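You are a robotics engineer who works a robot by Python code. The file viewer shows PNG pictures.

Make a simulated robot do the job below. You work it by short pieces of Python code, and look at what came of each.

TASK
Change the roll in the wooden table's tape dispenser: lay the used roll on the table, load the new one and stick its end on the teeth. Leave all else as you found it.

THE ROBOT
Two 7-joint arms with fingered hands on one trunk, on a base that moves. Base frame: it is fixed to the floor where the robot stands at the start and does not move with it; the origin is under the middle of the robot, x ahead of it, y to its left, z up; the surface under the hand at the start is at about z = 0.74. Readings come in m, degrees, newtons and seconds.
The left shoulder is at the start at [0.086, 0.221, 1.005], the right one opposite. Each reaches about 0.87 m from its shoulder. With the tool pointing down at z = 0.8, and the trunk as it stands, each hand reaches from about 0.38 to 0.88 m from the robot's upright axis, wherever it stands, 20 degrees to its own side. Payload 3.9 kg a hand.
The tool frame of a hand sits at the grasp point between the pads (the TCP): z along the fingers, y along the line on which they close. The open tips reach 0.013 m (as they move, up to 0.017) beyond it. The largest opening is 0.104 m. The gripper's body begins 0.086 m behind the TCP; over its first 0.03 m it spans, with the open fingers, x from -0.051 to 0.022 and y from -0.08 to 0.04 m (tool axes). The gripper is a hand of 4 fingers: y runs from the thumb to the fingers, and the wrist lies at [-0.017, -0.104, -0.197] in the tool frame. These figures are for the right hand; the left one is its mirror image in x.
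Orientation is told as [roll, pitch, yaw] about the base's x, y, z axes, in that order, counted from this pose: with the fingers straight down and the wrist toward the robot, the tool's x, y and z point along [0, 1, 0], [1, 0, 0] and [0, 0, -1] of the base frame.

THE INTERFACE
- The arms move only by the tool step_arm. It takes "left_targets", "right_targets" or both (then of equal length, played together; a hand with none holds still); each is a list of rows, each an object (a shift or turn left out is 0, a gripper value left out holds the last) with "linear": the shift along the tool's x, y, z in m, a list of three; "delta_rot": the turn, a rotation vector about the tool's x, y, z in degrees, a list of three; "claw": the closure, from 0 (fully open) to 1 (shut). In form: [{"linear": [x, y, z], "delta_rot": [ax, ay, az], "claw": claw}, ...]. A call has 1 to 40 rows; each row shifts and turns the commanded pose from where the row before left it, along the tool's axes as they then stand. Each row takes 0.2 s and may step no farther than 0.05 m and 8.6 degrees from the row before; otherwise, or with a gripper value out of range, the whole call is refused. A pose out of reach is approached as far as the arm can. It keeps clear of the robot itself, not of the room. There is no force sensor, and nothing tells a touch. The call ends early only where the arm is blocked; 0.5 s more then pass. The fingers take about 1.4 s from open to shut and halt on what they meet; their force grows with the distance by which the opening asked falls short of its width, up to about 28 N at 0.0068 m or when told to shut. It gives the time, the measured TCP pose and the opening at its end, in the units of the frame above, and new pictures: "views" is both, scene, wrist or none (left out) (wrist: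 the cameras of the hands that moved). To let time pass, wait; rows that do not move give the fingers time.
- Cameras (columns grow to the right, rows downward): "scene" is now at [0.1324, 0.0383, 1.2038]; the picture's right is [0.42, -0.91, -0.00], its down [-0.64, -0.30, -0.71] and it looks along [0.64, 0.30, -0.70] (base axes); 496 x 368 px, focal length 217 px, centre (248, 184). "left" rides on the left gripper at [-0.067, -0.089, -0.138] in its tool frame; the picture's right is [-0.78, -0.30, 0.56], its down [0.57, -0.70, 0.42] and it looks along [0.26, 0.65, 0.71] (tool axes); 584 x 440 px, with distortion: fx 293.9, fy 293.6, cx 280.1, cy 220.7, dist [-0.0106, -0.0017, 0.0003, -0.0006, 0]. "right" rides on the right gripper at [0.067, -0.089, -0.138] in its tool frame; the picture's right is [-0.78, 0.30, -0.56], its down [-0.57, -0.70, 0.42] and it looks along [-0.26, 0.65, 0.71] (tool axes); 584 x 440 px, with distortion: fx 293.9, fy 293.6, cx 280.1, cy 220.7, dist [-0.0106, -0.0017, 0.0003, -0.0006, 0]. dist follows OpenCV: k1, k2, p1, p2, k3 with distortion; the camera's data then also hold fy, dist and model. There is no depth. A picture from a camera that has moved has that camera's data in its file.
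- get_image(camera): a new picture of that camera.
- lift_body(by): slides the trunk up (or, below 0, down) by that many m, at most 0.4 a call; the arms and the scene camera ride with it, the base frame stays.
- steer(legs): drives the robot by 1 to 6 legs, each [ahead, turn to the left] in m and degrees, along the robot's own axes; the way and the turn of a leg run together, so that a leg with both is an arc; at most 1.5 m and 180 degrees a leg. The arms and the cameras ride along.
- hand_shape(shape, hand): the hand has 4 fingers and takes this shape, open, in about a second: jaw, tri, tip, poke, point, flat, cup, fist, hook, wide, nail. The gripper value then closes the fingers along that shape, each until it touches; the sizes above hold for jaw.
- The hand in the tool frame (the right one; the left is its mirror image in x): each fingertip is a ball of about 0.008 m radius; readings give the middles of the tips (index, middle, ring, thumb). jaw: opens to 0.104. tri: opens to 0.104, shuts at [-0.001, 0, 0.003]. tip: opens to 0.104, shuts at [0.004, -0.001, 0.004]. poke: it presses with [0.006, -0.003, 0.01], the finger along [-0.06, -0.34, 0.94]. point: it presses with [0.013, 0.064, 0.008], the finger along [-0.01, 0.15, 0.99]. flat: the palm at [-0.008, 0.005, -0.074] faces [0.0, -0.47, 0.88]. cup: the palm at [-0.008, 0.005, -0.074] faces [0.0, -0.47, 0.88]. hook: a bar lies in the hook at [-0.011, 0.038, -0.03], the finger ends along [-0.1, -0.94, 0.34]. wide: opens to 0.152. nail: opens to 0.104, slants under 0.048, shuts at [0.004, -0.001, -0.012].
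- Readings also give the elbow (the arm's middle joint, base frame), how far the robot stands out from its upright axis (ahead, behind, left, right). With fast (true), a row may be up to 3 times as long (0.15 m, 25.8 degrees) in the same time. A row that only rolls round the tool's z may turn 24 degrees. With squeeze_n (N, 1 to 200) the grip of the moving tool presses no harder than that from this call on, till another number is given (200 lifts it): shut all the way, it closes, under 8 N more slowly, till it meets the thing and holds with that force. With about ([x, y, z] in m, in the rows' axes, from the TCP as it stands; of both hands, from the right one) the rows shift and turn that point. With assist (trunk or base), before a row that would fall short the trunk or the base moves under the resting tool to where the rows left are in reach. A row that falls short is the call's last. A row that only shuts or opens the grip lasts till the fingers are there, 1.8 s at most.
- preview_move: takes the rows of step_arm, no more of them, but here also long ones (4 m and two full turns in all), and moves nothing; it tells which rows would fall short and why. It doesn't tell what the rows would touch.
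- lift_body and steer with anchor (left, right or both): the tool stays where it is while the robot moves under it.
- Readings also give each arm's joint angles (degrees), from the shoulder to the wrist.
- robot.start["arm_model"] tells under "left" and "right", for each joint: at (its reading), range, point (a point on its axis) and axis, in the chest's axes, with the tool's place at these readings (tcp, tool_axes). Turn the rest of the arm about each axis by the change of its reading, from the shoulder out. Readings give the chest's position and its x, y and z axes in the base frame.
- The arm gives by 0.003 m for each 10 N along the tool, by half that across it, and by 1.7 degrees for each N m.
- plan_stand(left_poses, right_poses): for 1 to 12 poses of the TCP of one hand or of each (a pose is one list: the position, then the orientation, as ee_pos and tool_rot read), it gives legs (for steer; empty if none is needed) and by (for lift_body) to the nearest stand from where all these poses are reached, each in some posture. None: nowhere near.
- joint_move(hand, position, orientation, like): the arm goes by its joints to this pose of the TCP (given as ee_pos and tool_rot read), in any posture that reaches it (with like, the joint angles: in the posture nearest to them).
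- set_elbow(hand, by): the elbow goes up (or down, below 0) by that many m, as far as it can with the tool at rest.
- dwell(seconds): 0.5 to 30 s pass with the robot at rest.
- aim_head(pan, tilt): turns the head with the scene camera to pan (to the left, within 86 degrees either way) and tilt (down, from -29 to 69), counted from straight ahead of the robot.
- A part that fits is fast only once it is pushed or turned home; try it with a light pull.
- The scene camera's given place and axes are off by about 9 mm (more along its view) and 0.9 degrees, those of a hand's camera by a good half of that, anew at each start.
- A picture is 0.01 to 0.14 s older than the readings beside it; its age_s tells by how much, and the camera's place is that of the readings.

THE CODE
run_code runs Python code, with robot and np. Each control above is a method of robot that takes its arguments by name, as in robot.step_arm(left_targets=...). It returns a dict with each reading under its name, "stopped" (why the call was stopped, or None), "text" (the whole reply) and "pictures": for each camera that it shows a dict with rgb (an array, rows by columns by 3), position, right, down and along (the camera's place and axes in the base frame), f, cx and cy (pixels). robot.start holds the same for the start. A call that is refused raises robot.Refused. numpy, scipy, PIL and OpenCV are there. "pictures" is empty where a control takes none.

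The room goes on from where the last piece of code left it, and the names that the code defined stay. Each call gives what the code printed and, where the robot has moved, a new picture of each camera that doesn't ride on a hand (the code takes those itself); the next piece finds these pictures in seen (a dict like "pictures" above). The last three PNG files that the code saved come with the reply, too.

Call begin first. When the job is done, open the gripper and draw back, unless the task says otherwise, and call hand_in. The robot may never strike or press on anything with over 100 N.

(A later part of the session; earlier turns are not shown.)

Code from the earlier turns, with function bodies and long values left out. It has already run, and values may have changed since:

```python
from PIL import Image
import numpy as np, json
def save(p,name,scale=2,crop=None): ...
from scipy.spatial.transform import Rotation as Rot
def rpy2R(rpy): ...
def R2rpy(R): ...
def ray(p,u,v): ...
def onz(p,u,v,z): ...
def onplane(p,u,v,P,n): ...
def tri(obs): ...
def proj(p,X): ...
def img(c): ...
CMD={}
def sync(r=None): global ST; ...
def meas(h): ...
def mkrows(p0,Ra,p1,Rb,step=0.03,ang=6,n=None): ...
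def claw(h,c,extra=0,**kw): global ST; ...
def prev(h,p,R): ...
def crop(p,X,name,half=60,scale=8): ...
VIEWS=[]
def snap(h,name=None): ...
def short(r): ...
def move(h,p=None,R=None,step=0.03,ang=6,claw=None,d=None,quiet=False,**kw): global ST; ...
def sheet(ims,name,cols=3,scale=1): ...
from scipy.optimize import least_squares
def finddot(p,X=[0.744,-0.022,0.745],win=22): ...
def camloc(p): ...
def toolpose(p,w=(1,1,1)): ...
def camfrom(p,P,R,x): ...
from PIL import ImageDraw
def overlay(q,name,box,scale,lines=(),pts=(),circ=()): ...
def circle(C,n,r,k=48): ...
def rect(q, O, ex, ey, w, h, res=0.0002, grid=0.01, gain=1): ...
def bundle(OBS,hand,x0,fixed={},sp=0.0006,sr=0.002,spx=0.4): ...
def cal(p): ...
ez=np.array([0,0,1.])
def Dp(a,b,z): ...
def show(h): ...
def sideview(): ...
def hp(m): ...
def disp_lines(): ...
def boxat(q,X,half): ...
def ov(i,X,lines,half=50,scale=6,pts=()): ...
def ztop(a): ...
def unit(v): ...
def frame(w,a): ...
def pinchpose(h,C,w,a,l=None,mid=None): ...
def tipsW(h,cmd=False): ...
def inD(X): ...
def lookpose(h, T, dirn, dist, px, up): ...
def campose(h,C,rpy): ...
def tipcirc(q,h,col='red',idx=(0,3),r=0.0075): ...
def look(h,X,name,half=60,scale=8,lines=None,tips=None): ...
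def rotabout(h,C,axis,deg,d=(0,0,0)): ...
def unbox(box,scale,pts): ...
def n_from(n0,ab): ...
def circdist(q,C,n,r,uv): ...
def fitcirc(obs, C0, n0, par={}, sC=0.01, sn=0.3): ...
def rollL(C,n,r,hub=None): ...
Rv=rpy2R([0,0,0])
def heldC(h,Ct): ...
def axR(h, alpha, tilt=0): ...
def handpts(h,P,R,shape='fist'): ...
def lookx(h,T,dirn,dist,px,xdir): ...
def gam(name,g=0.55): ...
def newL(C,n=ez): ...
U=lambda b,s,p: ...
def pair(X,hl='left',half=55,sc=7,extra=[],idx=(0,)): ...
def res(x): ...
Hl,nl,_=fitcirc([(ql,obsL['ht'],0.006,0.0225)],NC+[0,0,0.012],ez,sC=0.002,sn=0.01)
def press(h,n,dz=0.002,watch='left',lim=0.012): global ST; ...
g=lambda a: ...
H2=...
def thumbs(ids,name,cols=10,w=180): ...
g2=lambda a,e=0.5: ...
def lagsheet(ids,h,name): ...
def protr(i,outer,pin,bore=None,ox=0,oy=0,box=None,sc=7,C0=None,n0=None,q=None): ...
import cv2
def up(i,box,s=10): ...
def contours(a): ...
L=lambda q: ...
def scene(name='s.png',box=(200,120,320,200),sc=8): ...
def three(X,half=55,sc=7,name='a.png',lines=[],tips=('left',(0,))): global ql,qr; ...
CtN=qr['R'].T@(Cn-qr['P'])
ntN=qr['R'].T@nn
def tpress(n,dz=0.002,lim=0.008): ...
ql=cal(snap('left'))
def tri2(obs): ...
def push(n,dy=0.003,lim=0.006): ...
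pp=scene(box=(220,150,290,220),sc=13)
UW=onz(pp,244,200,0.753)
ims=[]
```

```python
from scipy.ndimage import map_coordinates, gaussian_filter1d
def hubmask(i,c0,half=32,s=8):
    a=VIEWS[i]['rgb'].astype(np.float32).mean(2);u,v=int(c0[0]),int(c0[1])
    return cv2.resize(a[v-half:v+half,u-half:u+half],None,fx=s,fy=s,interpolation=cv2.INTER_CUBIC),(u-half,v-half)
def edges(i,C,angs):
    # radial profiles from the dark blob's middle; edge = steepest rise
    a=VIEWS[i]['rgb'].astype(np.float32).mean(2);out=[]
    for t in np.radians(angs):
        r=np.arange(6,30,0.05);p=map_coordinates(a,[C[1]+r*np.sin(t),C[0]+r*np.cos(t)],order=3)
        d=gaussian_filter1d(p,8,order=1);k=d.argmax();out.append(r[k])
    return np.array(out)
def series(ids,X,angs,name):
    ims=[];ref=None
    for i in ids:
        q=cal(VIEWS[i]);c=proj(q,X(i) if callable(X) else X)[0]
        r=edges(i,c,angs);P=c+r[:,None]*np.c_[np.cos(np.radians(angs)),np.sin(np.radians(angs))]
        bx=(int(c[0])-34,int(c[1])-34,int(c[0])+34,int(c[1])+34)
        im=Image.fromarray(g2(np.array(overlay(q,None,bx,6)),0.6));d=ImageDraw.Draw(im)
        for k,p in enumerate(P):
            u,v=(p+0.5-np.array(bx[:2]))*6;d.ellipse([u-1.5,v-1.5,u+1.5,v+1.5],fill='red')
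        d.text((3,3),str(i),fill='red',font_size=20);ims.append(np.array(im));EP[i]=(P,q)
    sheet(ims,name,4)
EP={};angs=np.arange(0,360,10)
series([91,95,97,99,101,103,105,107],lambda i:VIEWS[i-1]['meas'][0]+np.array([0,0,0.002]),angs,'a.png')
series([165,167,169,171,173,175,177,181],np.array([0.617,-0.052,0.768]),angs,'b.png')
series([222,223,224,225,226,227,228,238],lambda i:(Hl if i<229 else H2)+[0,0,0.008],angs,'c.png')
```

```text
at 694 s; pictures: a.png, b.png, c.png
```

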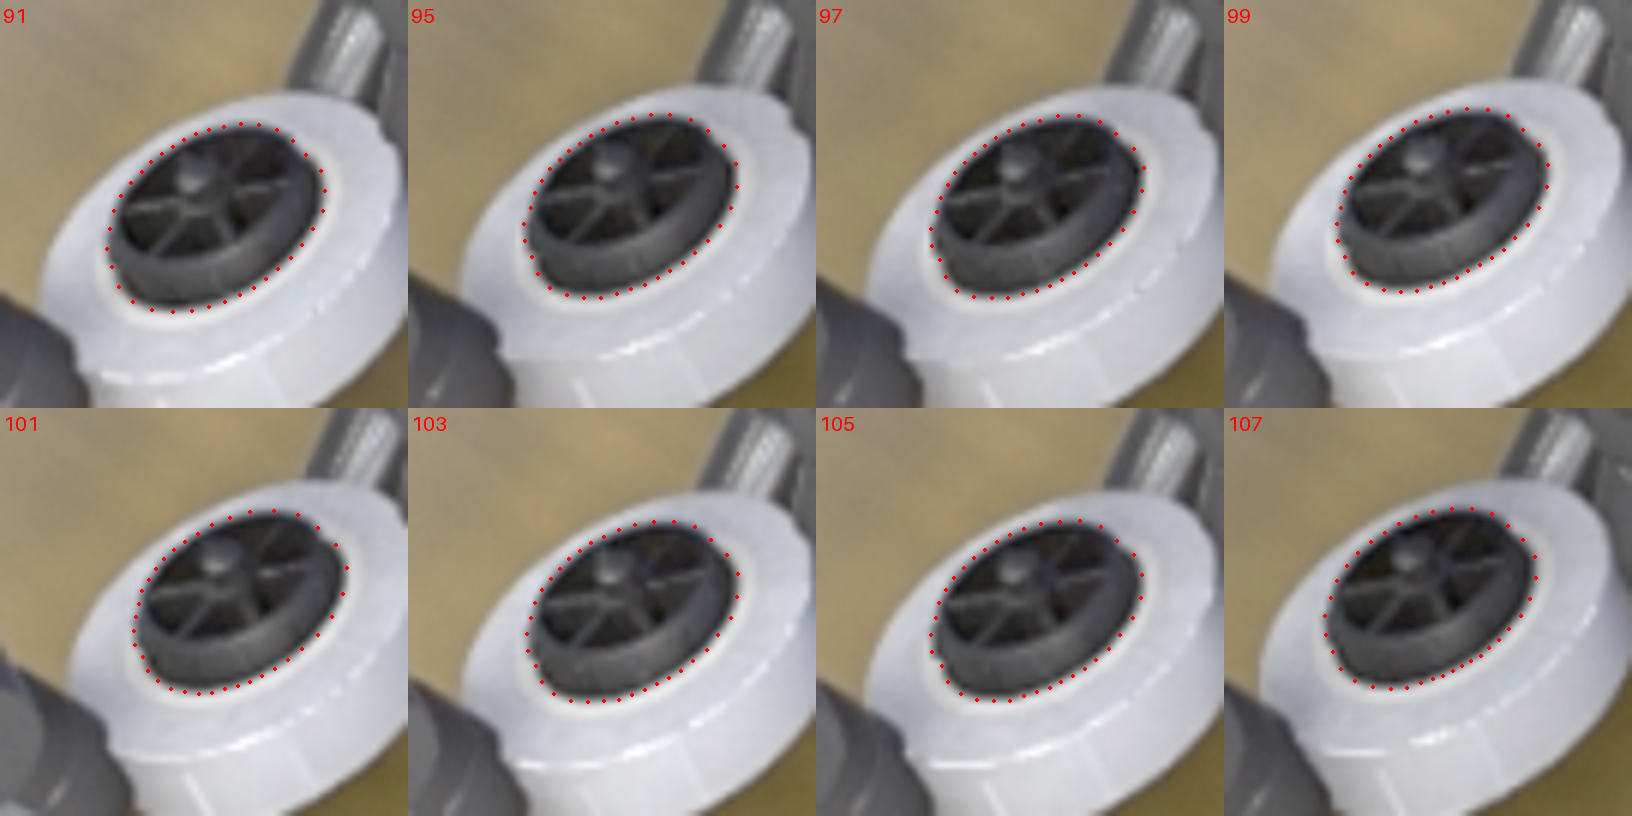

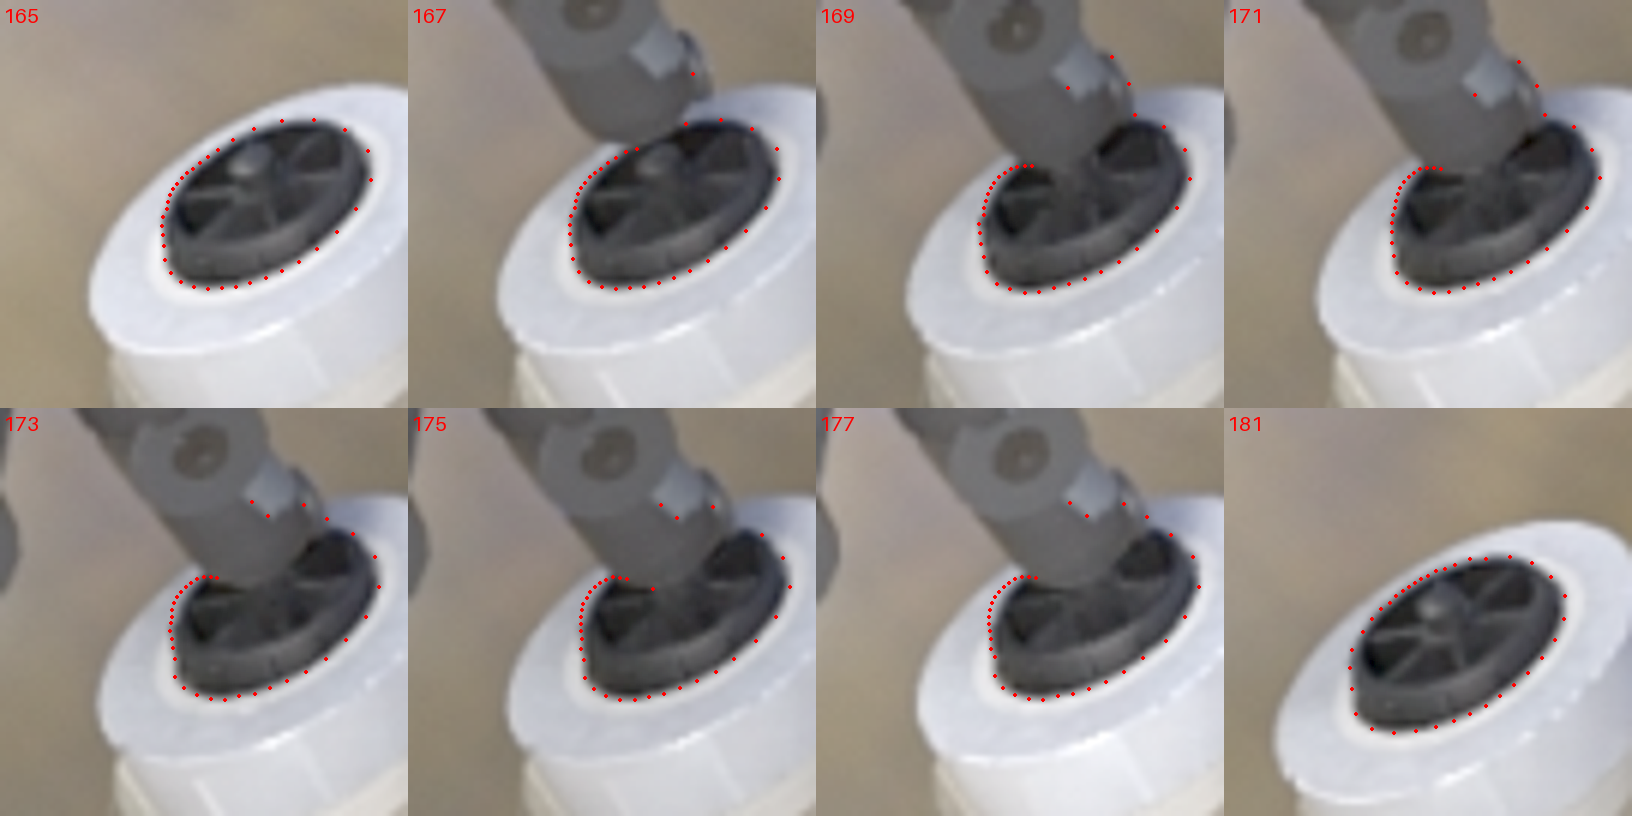

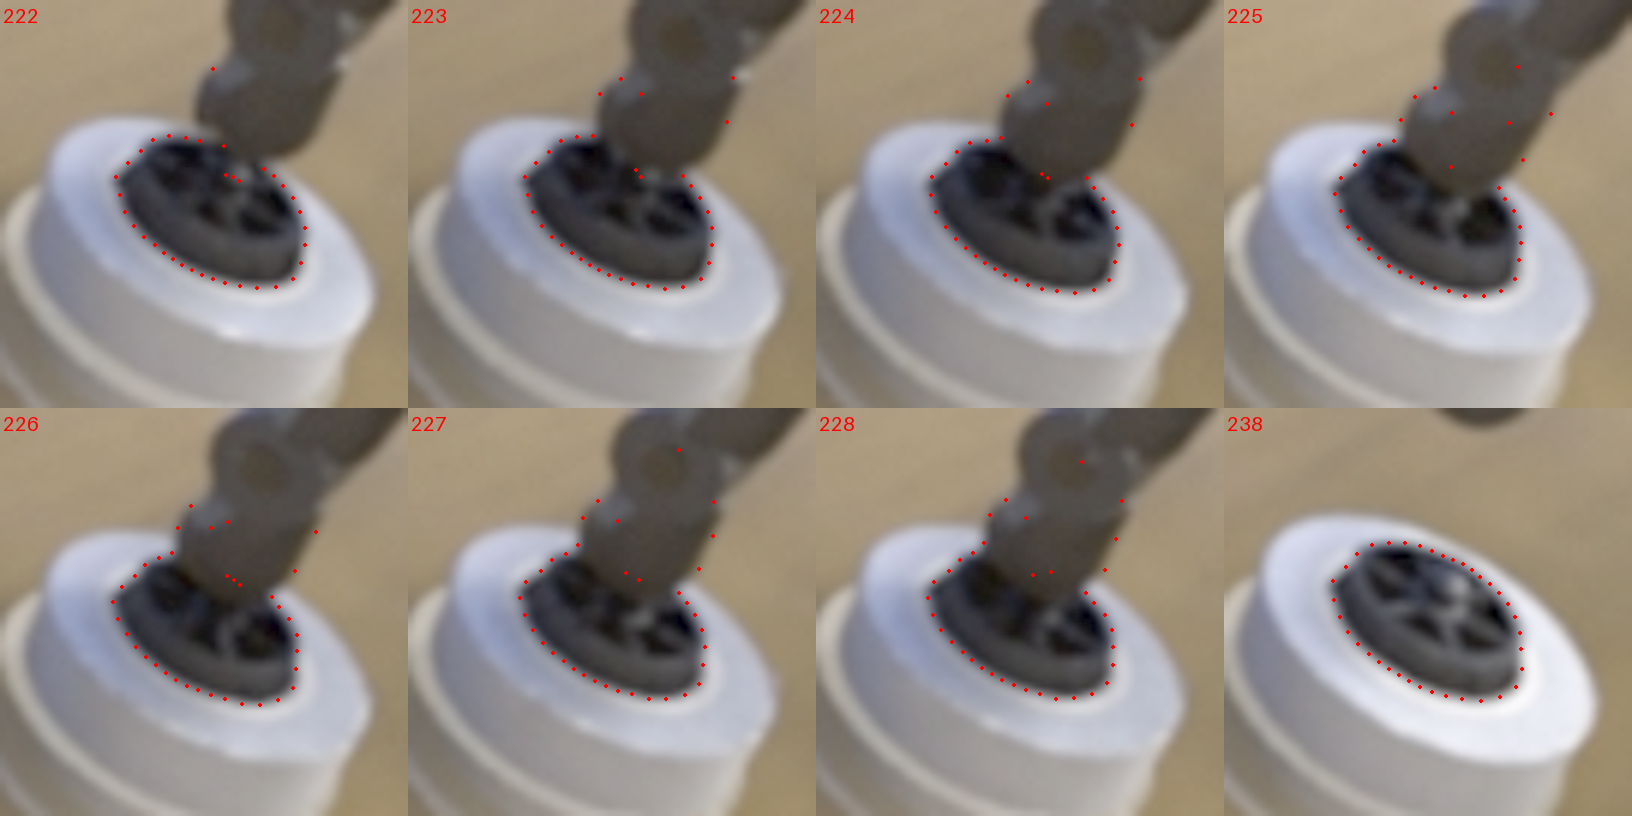

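```python
def fith(i,near,far,F0,n=ez):
    P,q=EP[i];A=list(angs)
    pn=P[[A.index(a%360) for a in near]];pf=P[[A.index(a%360) for a in far]]
    def res(x):
        F=np.array([x[0],x[1],F0[2]])
        return np.r_[circdist(q,F,n,0.0128,pn),circdist(q,F+n*x[2],n,0.0113,pf)]
    s=least_squares(res,[F0[0],F0[1],0.005],x_scale=0.001,loss='soft_l1',f_scale=0.3)
    print(i,'xy',np.round(s.x[:2],4),'h mm',round(s.x[2]*1000,2),'rms',round(np.sqrt(np.mean(s.fun**2)),2))
print('A finger');[fith(i,range(350,480,10),[180,190,200,210,220,230,330],np.array([0.621,-0.052,0.765])) for i in (165,167,169,171,173,175,177)]
print('B finger');[fith(i,range(50,190,10),[220,230,330,340,350,0],np.r_[Hl[:2],0.7645]) for i in (222,223,224,225,226,227,228)]
fith(238,range(50,190,10),[220,230,330,340,350,0],np.r_[H2[:2],0.7645])
print('B table');[fith(i,range(350,490,10),range(190,300,10),VIEWS[i-1]['meas'][0]*[1,1,0]+[0,0,0.7655 if i==91 else 0.7625]) for i in (91,95,97,99,101,103,105,107)];
```

```text
A finger
165 xy [ 0.6226 -0.0557] h mm 4.89 rms 0.14
167 xy [ 0.6225 -0.0559] h mm 5.0 rms 0.16
169 xy [ 0.6224 -0.0564] h mm 5.19 rms 0.29
171 xy [ 0.6224 -0.0564] h mm 5.21 rms 0.28
173 xy [ 0.6228 -0.0567] h mm 5.53 rms 0.23
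175 xy [ 0.6228 -0.0567] h mm 5.53 rms 0.21
177 xy [ 0.6229 -0.0568] h mm 5.68 rms 0.2
B finger
222 xy [ 0.6647 -0.0375] h mm 5.03 rms 0.17
223 xy [ 0.6647 -0.0375] h mm 5.05 rms 0.19
224 xy [ 0.6644 -0.0365] h mm 4.98 rms 0.2
225 xy [ 0.664  -0.0357] h mm 5.03 rms 1.38
226 xy [ 0.6637 -0.0359] h mm 4.24 rms 1.33
227 xy [ 0.6639 -0.0359] h mm 4.17 rms 1.18
228 xy [ 0.6639 -0.0361] h mm 4.09 rms 1.1
238 xy [ 0.6546 -0.0332] h mm 4.15 rms 0.17
B table
91 xy [0.7008 0.0445] h mm 20.98 rms 1.21
95 xy [0.7011 0.0418] h mm 5.85 rms 0.08
97 xy [0.701  0.0422] h mm 5.7 rms 0.1
99 xy [0.702  0.0416] h mm 5.71 rms 0.08
101 xy [0.7022 0.0413] h mm 5.75 rms 0.07
103 xy [0.7025 0.0414] h mm 5.65 rms 0.08
105 xy [0.7023 0.0416] h mm 5.51 rms 0.1
107 xy [0.7018 0.0418] h mm 5.61 rms 0.1
at 694 s; pictures: none, as the robot has not moved
```

```python
tipX=lambda i:(lambda q:q['P']+q['R']@np.array([0,0,-0.004]))(cal(VIEWS[i]))
series([57,59,61,63,65,67,82,217],tipX,angs,'a.png')
series([90,92,94,104,108,120,132,184],tipX,angs,'b.png')
def fitfull(i,near,far,outer=None):
    P,q=EP[i];A=list(angs)
    pn=P[[A.index(a%360) for a in near]];pf=P[[A.index(a%360) for a in far]]
    F0=q['P']+q['R']@np.array([0,0,-0.002]);n0=-q['R'][:,2]
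    def res(x):
        F=F0+x[:3];n=n_from(n0,x[3:5])
        return np.r_[circdist(q,F,n,0.0128,pn)/0.15,circdist(q,F+n*x[5],n,0.0113,pf)/0.15,x[:3]/0.002,x[3:5]/0.02]
    s=least_squares(res,[0,0,0,0,0,0.005],x_scale=[0.001]*3+[0.03]*2+[0.001],loss='soft_l1')
    print(i,'F tool',np.round(q['R'].T@(F0+s.x[:3]-q['P']),4),'tilt',np.round(np.degrees(s.x[3:5]),1),'h mm',round(s.x[5]*1000,2),'rms',round(np.sqrt(np.mean(s.fun**2)),2))
for i in (57,59,61,63,65,67,82,217): fitfull(i,range(110,230,10),range(290,370,10))
for i in (90,92,94,104,108,132,184): fitfull(i,range(320,440,10),range(180,260,10))
```

```text
57 F tool [ 0.0006  0.0001 -0.0029] tilt [ 0.1 -4.2] h mm 7.12 rms 0.94
59 F tool [ 0.0007 -0.0001 -0.0034] tilt [-0.8 -2.3] h mm 6.68 rms 0.75
61 F tool [ 0.0006 -0.     -0.0034] tilt [-0.7 -2.4] h mm 6.69 rms 0.81
63 F tool [ 0.0007 -0.     -0.0034] tilt [-0.8 -2.3] h mm 6.71 rms 0.74
65 F tool [ 0.0004  0.0003 -0.0031] tilt [-0.5 -1.4] h mm 6.96 rms 0.56
67 F tool [ 0.0002  0.0006 -0.0031] tilt [-0.3 -2.5] h mm 7.08 rms 0.67
82 F tool [ 0.0005  0.001  -0.0071] tilt [-1.   2.2] h mm 6.52 rms 0.86
217 F tool [ 0.0018 -0.0004 -0.0036] tilt [-1.3 -2.8] h mm 6.13 rms 0.87
90 F tool [-0.0013 -0.0013 -0.0028] tilt [-3.1 -1.6] h mm 5.46 rms 0.86
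92 F tool [-0.0013 -0.0007 -0.0029] tilt [-2.7 -0.6] h mm 5.27 rms 0.83
94 F tool [-0.0012 -0.0008 -0.0033] tilt [-3.  -0.4] h mm 5.16 rms 0.79
104 F tool [-0.0005  0.0002 -0.0041] tilt [-3.  -0.1] h mm 5.4 rms 0.68
108 F tool [-0.001  -0.0003 -0.0048] tilt [-4.1  0.1] h mm 5.16 rms 0.95
132 F tool [-0.0011 -0.001  -0.0028] tilt [-3.9 -1.2] h mm 4.92 rms 0.93
184 F tool [-0.0001  0.001  -0.0024] tilt [-3.1 -0.3] h mm 5.36 rms 0.71
at 694 s; pictures: a.png, b.png
```

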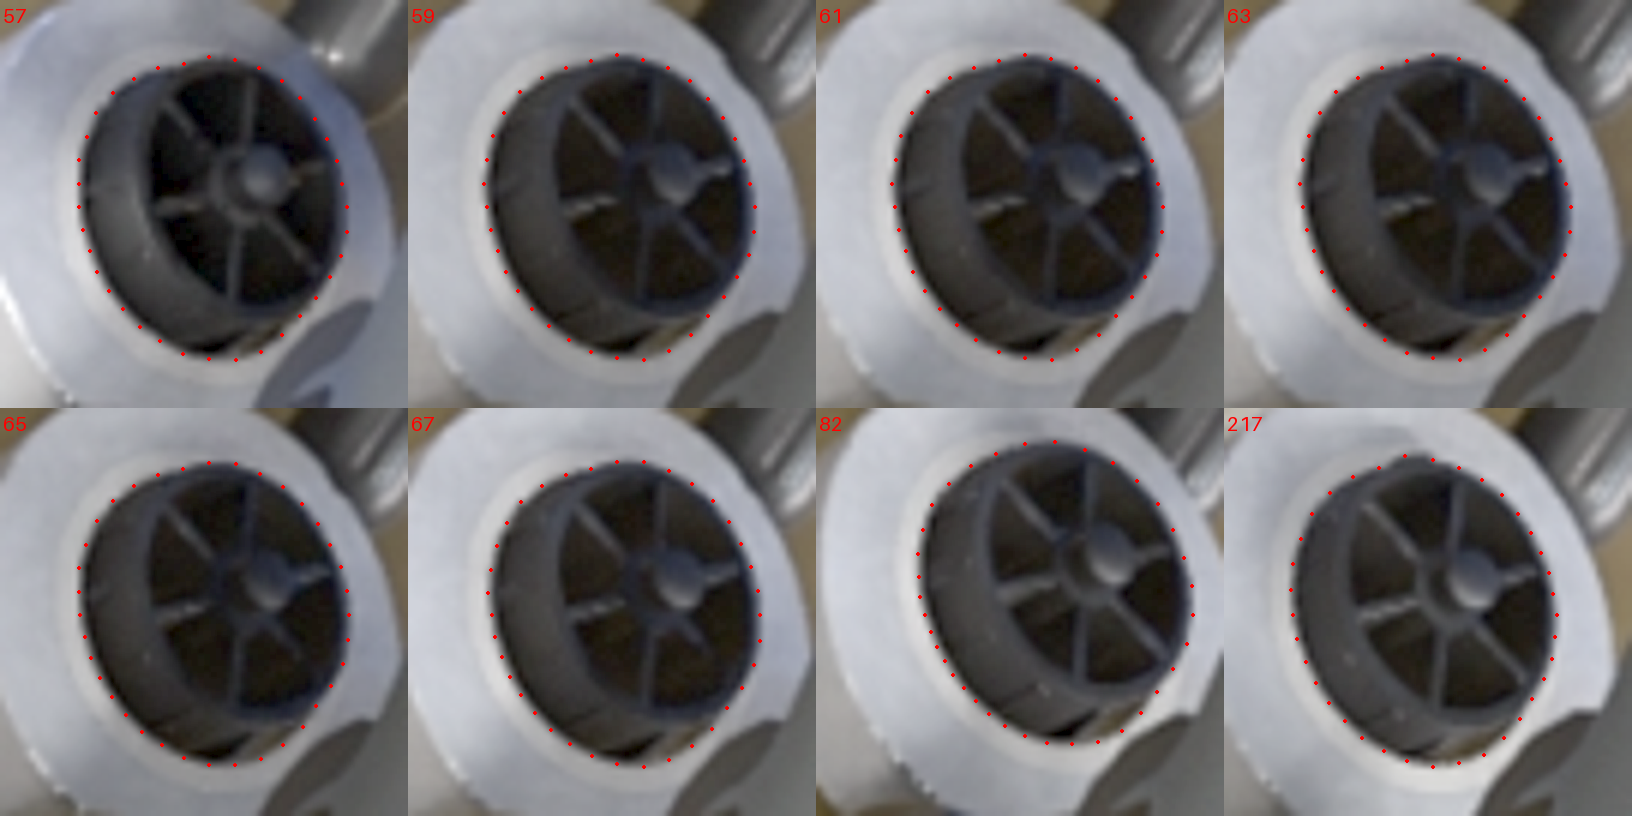

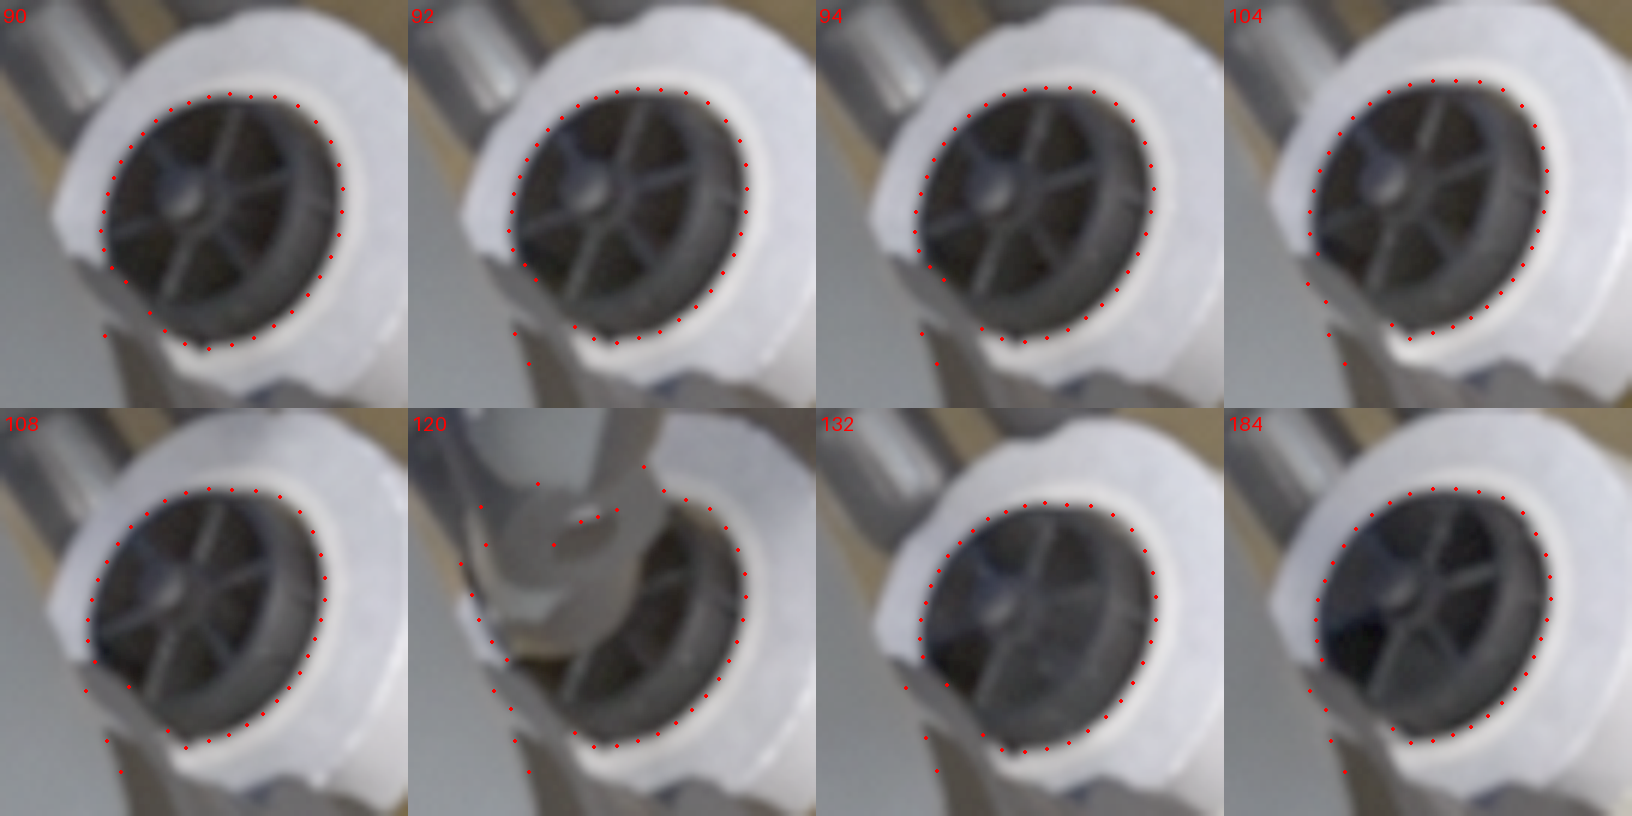

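```python
qr=cal(snap('right'));X=qr['P']+qr['R']@CtN;br=boxat(qr,X,60)
Cn,nn,_=fitcirc([(qr,unbox(br,8,[(520,270),(460,290),(422,345),(417,420),(445,505),(510,590),(590,642),(700,600),(715,520),(700,440),(660,355),(595,290)]),0.006,0.0128),
  (qr,unbox(br,8,[(440,135),(350,170),(290,240),(268,340),(272,440),(825,440),(790,340),(610,165)]),0.006,0.0242),
  (qr,unbox(br,8,[(215,285),(175,370),(167,470),(225,650),(275,735)]),-0.006,0.0242)],X,qr['R']@ntN,sC=0.003,sn=0.15)
CtN=qr['R'].T@(Cn-qr['P']);ntN=qr['R'].T@nn;print(CtN,ntN)
Rv2=Rot.align_vectors([ez],[Rv@ntN])[0].as_matrix()@Rv;print(R2rpy(Rv2))
NP=np.array([0.60,-0.15,0.7475])
r=prev('right',NP+[0,0,0.06]-Rv2@CtN,Rv2)
move('right',NP+[0,0,0.06]-Rv2@CtN,Rv2,step=0.02,ang=5)
move('right',NP+[0,0,0.010]-Rv2@CtN,Rv2,step=0.015)
print(tipsW('right'))
```

```text
C [ 0.6814 -0.1568  0.9372] n [ 0.1129 -0.9934  0.0205] {} rms px 0.54 sd mm [0.6 0.9 0.2] deg [0.7 0.8]
[-0.0031  0.0014  0.0015] [ 0.0061  0.1287 -0.9917]
[ 0.3543 -7.3961 -0.0229]
every row is in reach
right fingertips at the last pose, as now bent (base frame): [[0.627, -0.137, 0.809], [0.629, -0.157, 0.809], [0.588, -0.176, 0.872], [0.572, -0.146, 0.803]]
right pos [ 0.5996 -0.1465  0.8093] rpy [ 0.4 -7.5  0.1] gap 0.038 err mm [1.1 0.5 0.5] deg 0.17 q [3.9, 46.3, -43.7, 131.8, -3.4, -73.8, 61.8] elbow [0.2383, -0.417, 0.9335] chest z 1.1481 
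right pos [ 0.599  -0.1462  0.758 ] rpy [ 0.4 -7.2  0.2] gap 0.0382 err mm [ 0.5  0.8 -0.8] deg 0.3 q [1.2, 44.4, -46.2, 124.6, -8.6, -66.4, 63.8] elbow [0.2277, -0.4097, 0.9271] chest z 1.1481 
[[ 0.6265 -0.1375  0.758 ]
 [ 0.6286 -0.1571  0.7582]
 [ 0.5871 -0.1768  0.8206]
 [ 0.5707 -0.1464  0.7513]]
at 699 s; pictures: scene
```

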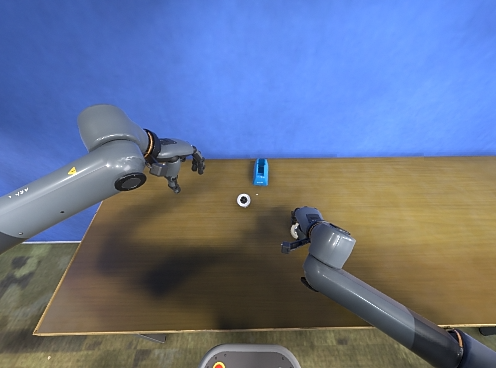

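```python
move('right',d=[0,0,0.003],quiet=True)
move('right',[0.599,-0.147,0.759],Rv,ang=3,quiet=True)
move('right',d=[0,0,-0.0045],step=0.002)
claw('right',1.0,extra=2,squeeze_n=1.5)
claw('right',0.55,extra=2)
claw('right',0.40,extra=2,squeeze_n=8)
move('right',d=[0,0,0.035],step=0.012)
qr=look('right',NP,'r.png',half=50,scale=9,lines=newL(NP))
```

```text
right pos [ 0.5988 -0.1453  0.7552] rpy [0.1 0.  0.5] gap 0.0384 err mm [-0.2  1.7  0.7] deg 0.51 q [5.5, 43.6, -45.1, 123.9, 2.2, -72.4, 59.4] elbow [0.2472, -0.4055, 0.9278] chest z 1.1481 
right gap 0.0428 tips [[0.0088, 0.0277, 0.0036], [-0.011, 0.0294, 0.0034], [-0.0307, -0.0055, -0.0623], [-0.0001, -0.0308, 0.0027]] None
right gap 0.0459 tips [[0.0095, 0.0299, 0.0042], [-0.0113, 0.0314, 0.0034], [-0.0299, -0.0074, -0.0569], [-0.0007, -0.032, 0.0031]] None
right gap 0.063 tips [[0.0097, 0.0391, 0.0047], [-0.011, 0.0388, 0.0032], [-0.0306, -0.0065, -0.0545], [-0.0009, -0.04, 0.0031]] None
right pos [ 0.601  -0.1469  0.7902] rpy [ 0.  -0.1  0.5] gap 0.063 err mm [2.  0.1 0.7] deg 0.51 q [7.4, 44.9, -43.2, 128.7, 5.6, -77.6, 58.8] elbow [0.2572, -0.4126, 0.9336] chest z 1.148
at 707 s; pictures: scene, r.png
```

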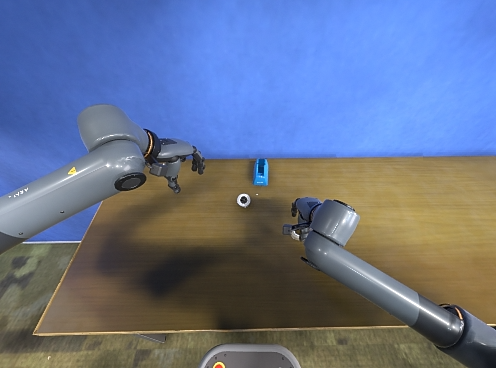

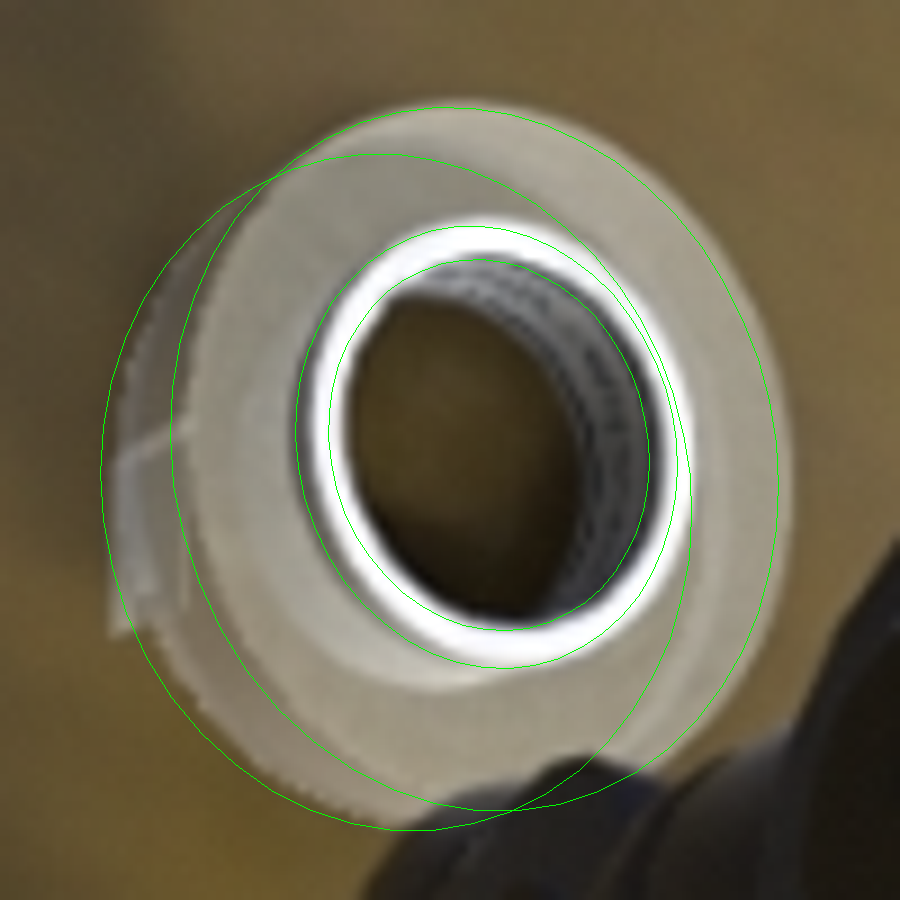

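```python
NC=np.array([0.5998,-0.1515,0.7478])
move('right',d=[0,0,0.04],quiet=True)
move('right',[0.72,-0.09,0.805],[55,-15,20],step=0.025,ang=6)
move('left',[0.69,0.03,0.86],[0,0,0],step=0.025,quiet=True)
move('left',[0.69,0.015,0.80],[0,0,0],step=0.02)
UW=np.array([0.69,0.012,0.753])
three(UW,half=55,sc=8,tips=None)
```

```text
right pos [ 0.7206 -0.0874  0.8035] rpy [ 55.2 -15.   20.3] gap 0.0631 err mm [ 0.6  2.6 -1.5] deg 0.4 q [19.3, 35.6, -21.7, 87.7, 103.3, -45.7, -12.7] elbow [0.3251, -0.3764, 0.931] chest z 1.1481 
left pos [0.6889 0.0135 0.7992] rpy [ 0.2 -0.1  0.1] gap 0.0617 err mm [-1.1 -1.5 -0.8] deg 0.25 q [39.7, 31.8, -62.0, 105.3, 14.0, -81.0, 73.4] elbow [0.4062, 0.3298, 0.9636] chest z 1.1479
at 713 s; pictures: scene, a.png
```

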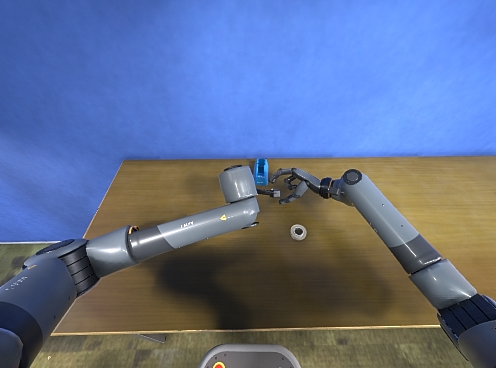

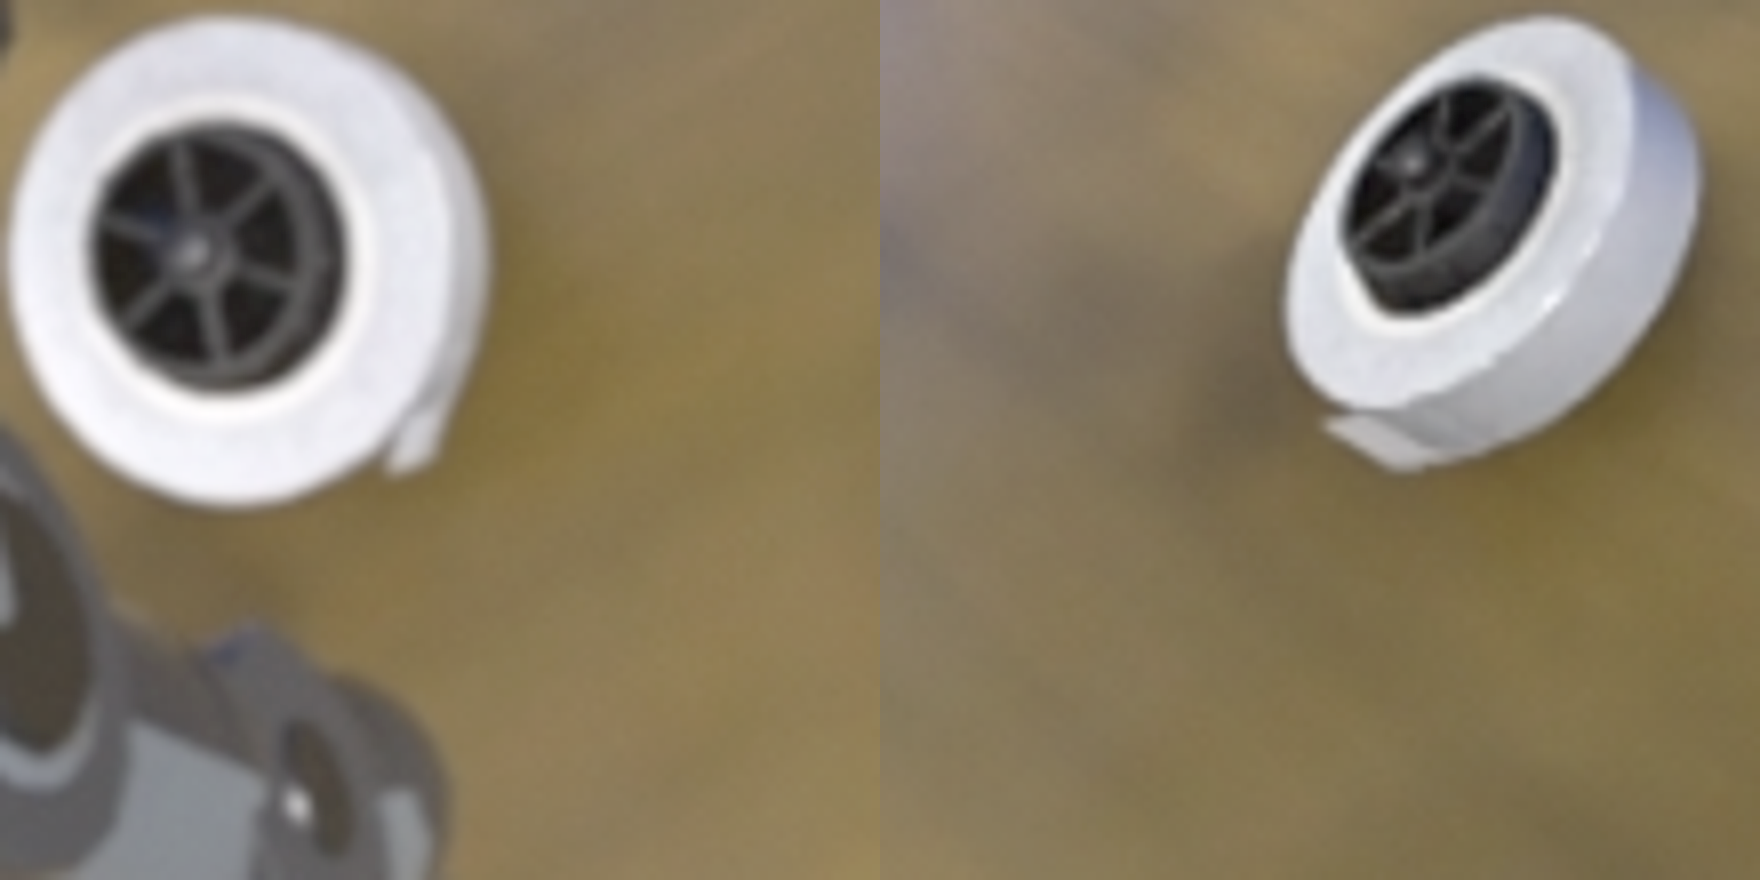

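```python
bl=boxat(ql,UW,55);br=boxat(qr,UW,55)
oL=unbox(bl,8,[(225,12),(120,38),(45,115),(8,230),(15,340),(60,435),(140,495),(235,510),(330,480),(440,320),(448,220),(420,125),(340,42)])
oR=unbox(br,8,[(u-880,v) for u,v in [(1550,13),(1470,40),(1380,115),(1310,210),(1283,300),(1295,370),(1345,408),(1430,395),(1520,335),(1600,230),(1635,130),(1620,50)]])
oRb=unbox(br,8,[(u-880,v) for u,v in [(1685,115),(1702,180),(1685,260),(1630,350),(1550,425),(1470,460)]])
UC,nU,_=fitcirc([(ql,oL,0.006,0.0225),(qr,oR,0.006,0.0225),(qr,oRb,-0.006,0.0225)],UW+[0.03,0.005,0],unit([-0.3,0,1]),sC=0.02,sn=0.5)
print(np.degrees(np.arccos(nU[2])))
UCl,nUl,_=fitcirc([(ql,oL,0.006,0.0225)],UC,nU,sC=0.002,sn=0.02)
three(UC,half=45,sc=9,tips=None,lines=rollL(UC,nU,0.0225,[0.0113])+[(circle(UC+nU*0.0155,nU,0.002),'orange')])
```

```text
C [0.7175 0.0232 0.7539] n [-0.3793 -0.029   0.9248] {} rms px 0.82 sd mm [0.2 0.4 0.4] deg [0.9 0.9]
22.360857017134926
C [0.7139 0.021  0.7597] n [-0.3485 -0.0153  0.9372] {} rms px 0.54 sd mm [0.9 0.6 1.3] deg [1.2 1.8]
at 713 s; pictures: a.png
```

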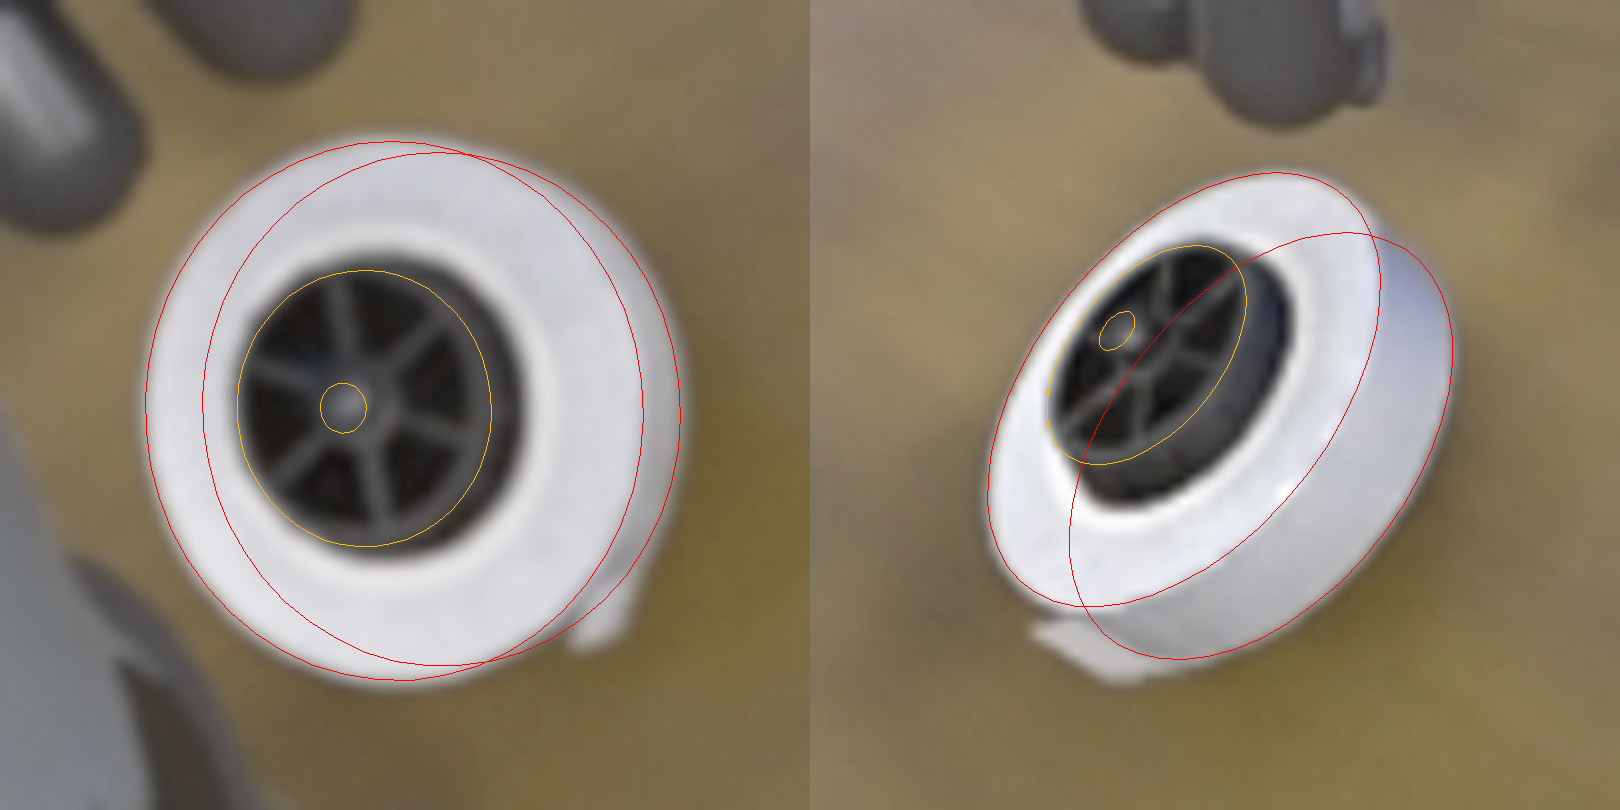

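```python
UC=np.array([0.7175,0.023,0.7545])
Rg=frame(unit(np.cross(nU,[-1,0,0]))*1.0,-nU)
if Rg[1,1]>0: Rg=frame(-Rg[:,1],-nU)
print(R2rpy(Rg))
CtL=np.array([0.001,0.0008,0.0055])
move('right',d=[-0.02,-0.05,0.01],quiet=True)
r=prev('left',UC+nU*0.035-Rg@CtL,Rg)
move('left',d=[0,0,0.02],quiet=True)
move('left',UC+nU*0.035-Rg@CtL,Rg,step=0.02,ang=5)
three(UC,half=55,sc=8,tips=None,lines=rollL(UC,nU,0.0225))
```

```text
[ 22.2924   1.7952 -90.    ]
every row is in reach
left fingertips at the last pose, as now bent (base frame): [[0.693, -0.015, 0.783], [0.713, -0.016, 0.791], [0.708, 0.027, 0.853], [0.702, 0.061, 0.79]]
left pos [0.7002 0.0232 0.7915] rpy [ 22.2   1.6 -90. ] gap 0.0617 err mm [-1.   0.6 -0.1] deg 0.22 q [62.1, 52.8, -82.7, 106.5, 63.8, -30.9, -23.5] elbow [0.4432, 0.3926, 1.0901] chest z 1.1484
at 719 s; pictures: scene, a.png
```

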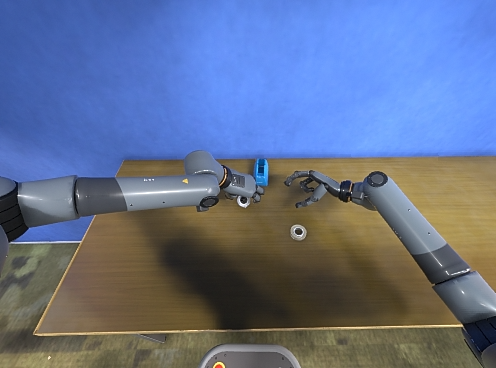

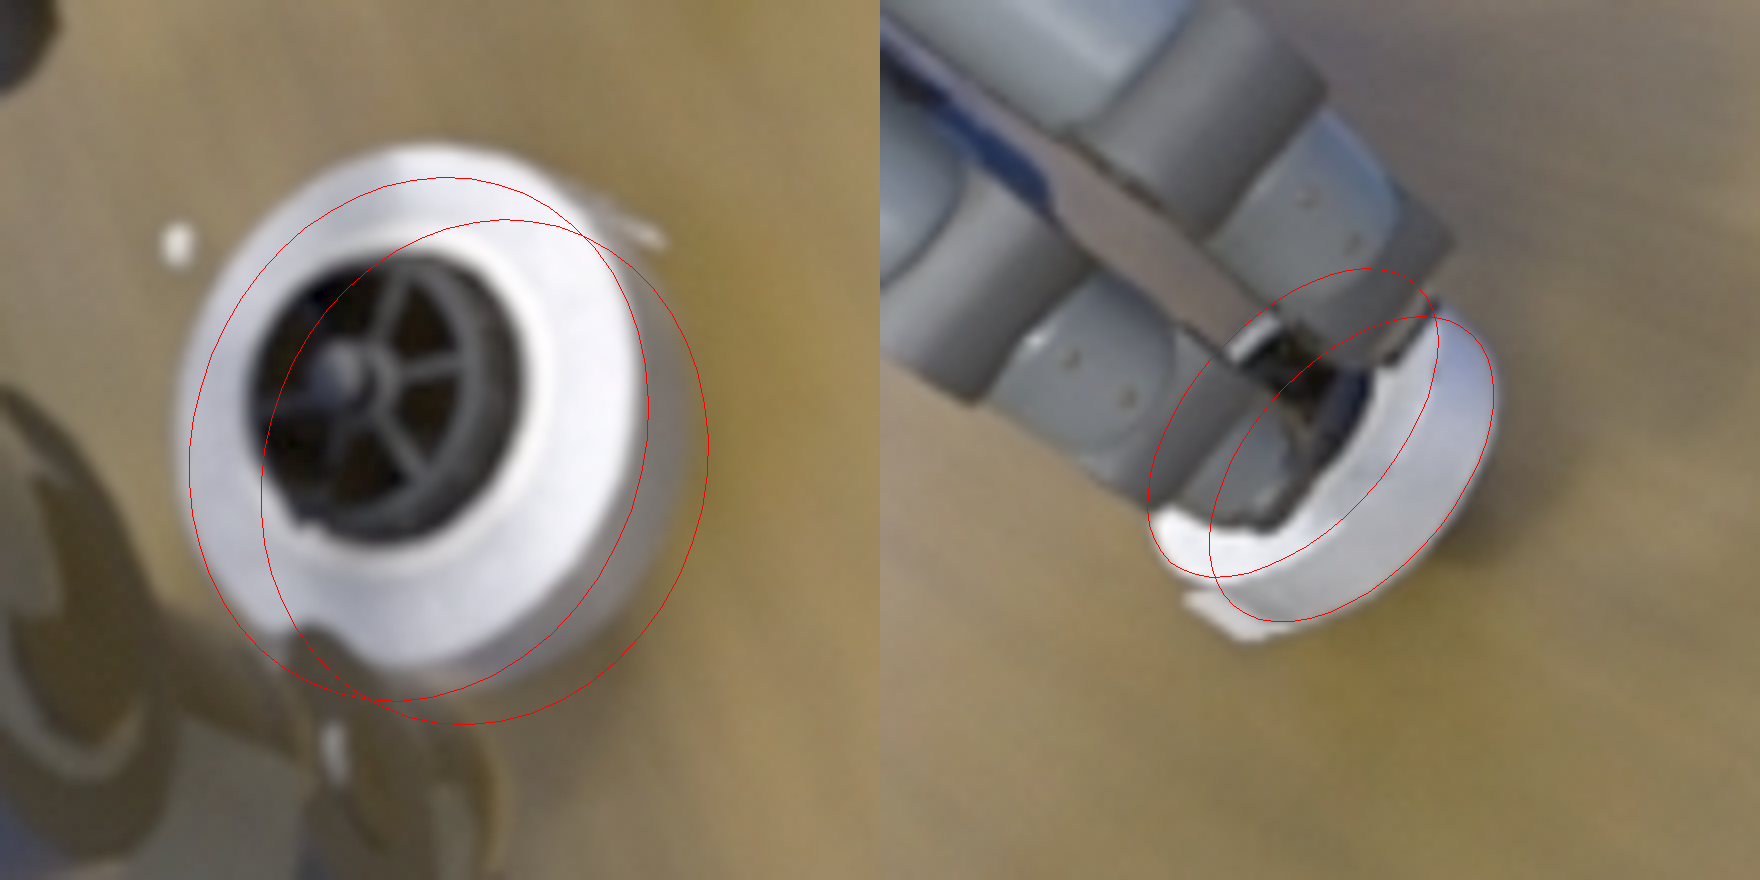

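```python
bl=boxat(ql,UC,55)
UCl,nUl,_=fitcirc([(ql,unbox(bl,8,[(430,140),(330,162),(245,230),(190,330),(172,440),(195,555),(250,630),(400,665),(490,640),(575,560),(630,450),(640,350),(605,235),(530,162)]),0.006,0.0225)],UC,nU,sC=0.0015,sn=0.02)
Ct=ql['R'].T@(UCl-ql['P']);print(Ct)
d=Ct-CtL
move('left',d=Rg@(d*[1,1,0.5]),step=0.01,quiet=True)
move('left',d=Rg@(d*[0,0,0.5]),step=0.006)
print(tipsW('left'))
three(UCl,half=60,sc=7,tips=('left',(0,1,3)),lines=rollL(heldC('left',CtL),nU,0.0225))
```

```text
C [0.7136 0.0221 0.7587] n [-0.3883 -0.0213  0.9213] {} rms px 0.42 sd mm [0.8 0.6 0.9] deg [0.8 0.8]
[-0.0009  0.0011  0.0357]
left pos [0.7115 0.0202 0.7629] rpy [ 22.3   1.6 -90.1] gap 0.0617 err mm [ 0.6 -3.  -0. ] deg 0.22 q [60.7, 49.3, -83.9, 101.0, 64.1, -28.6, -26.1] elbow [0.4469, 0.3797, 1.0764] chest z 1.1484 
[[ 0.7031 -0.0174  0.7542]
 [ 0.7233 -0.0182  0.7629]
 [ 0.7195  0.025   0.8239]
 [ 0.7129  0.0592  0.7613]]
at 721 s; pictures: scene, a.png
```

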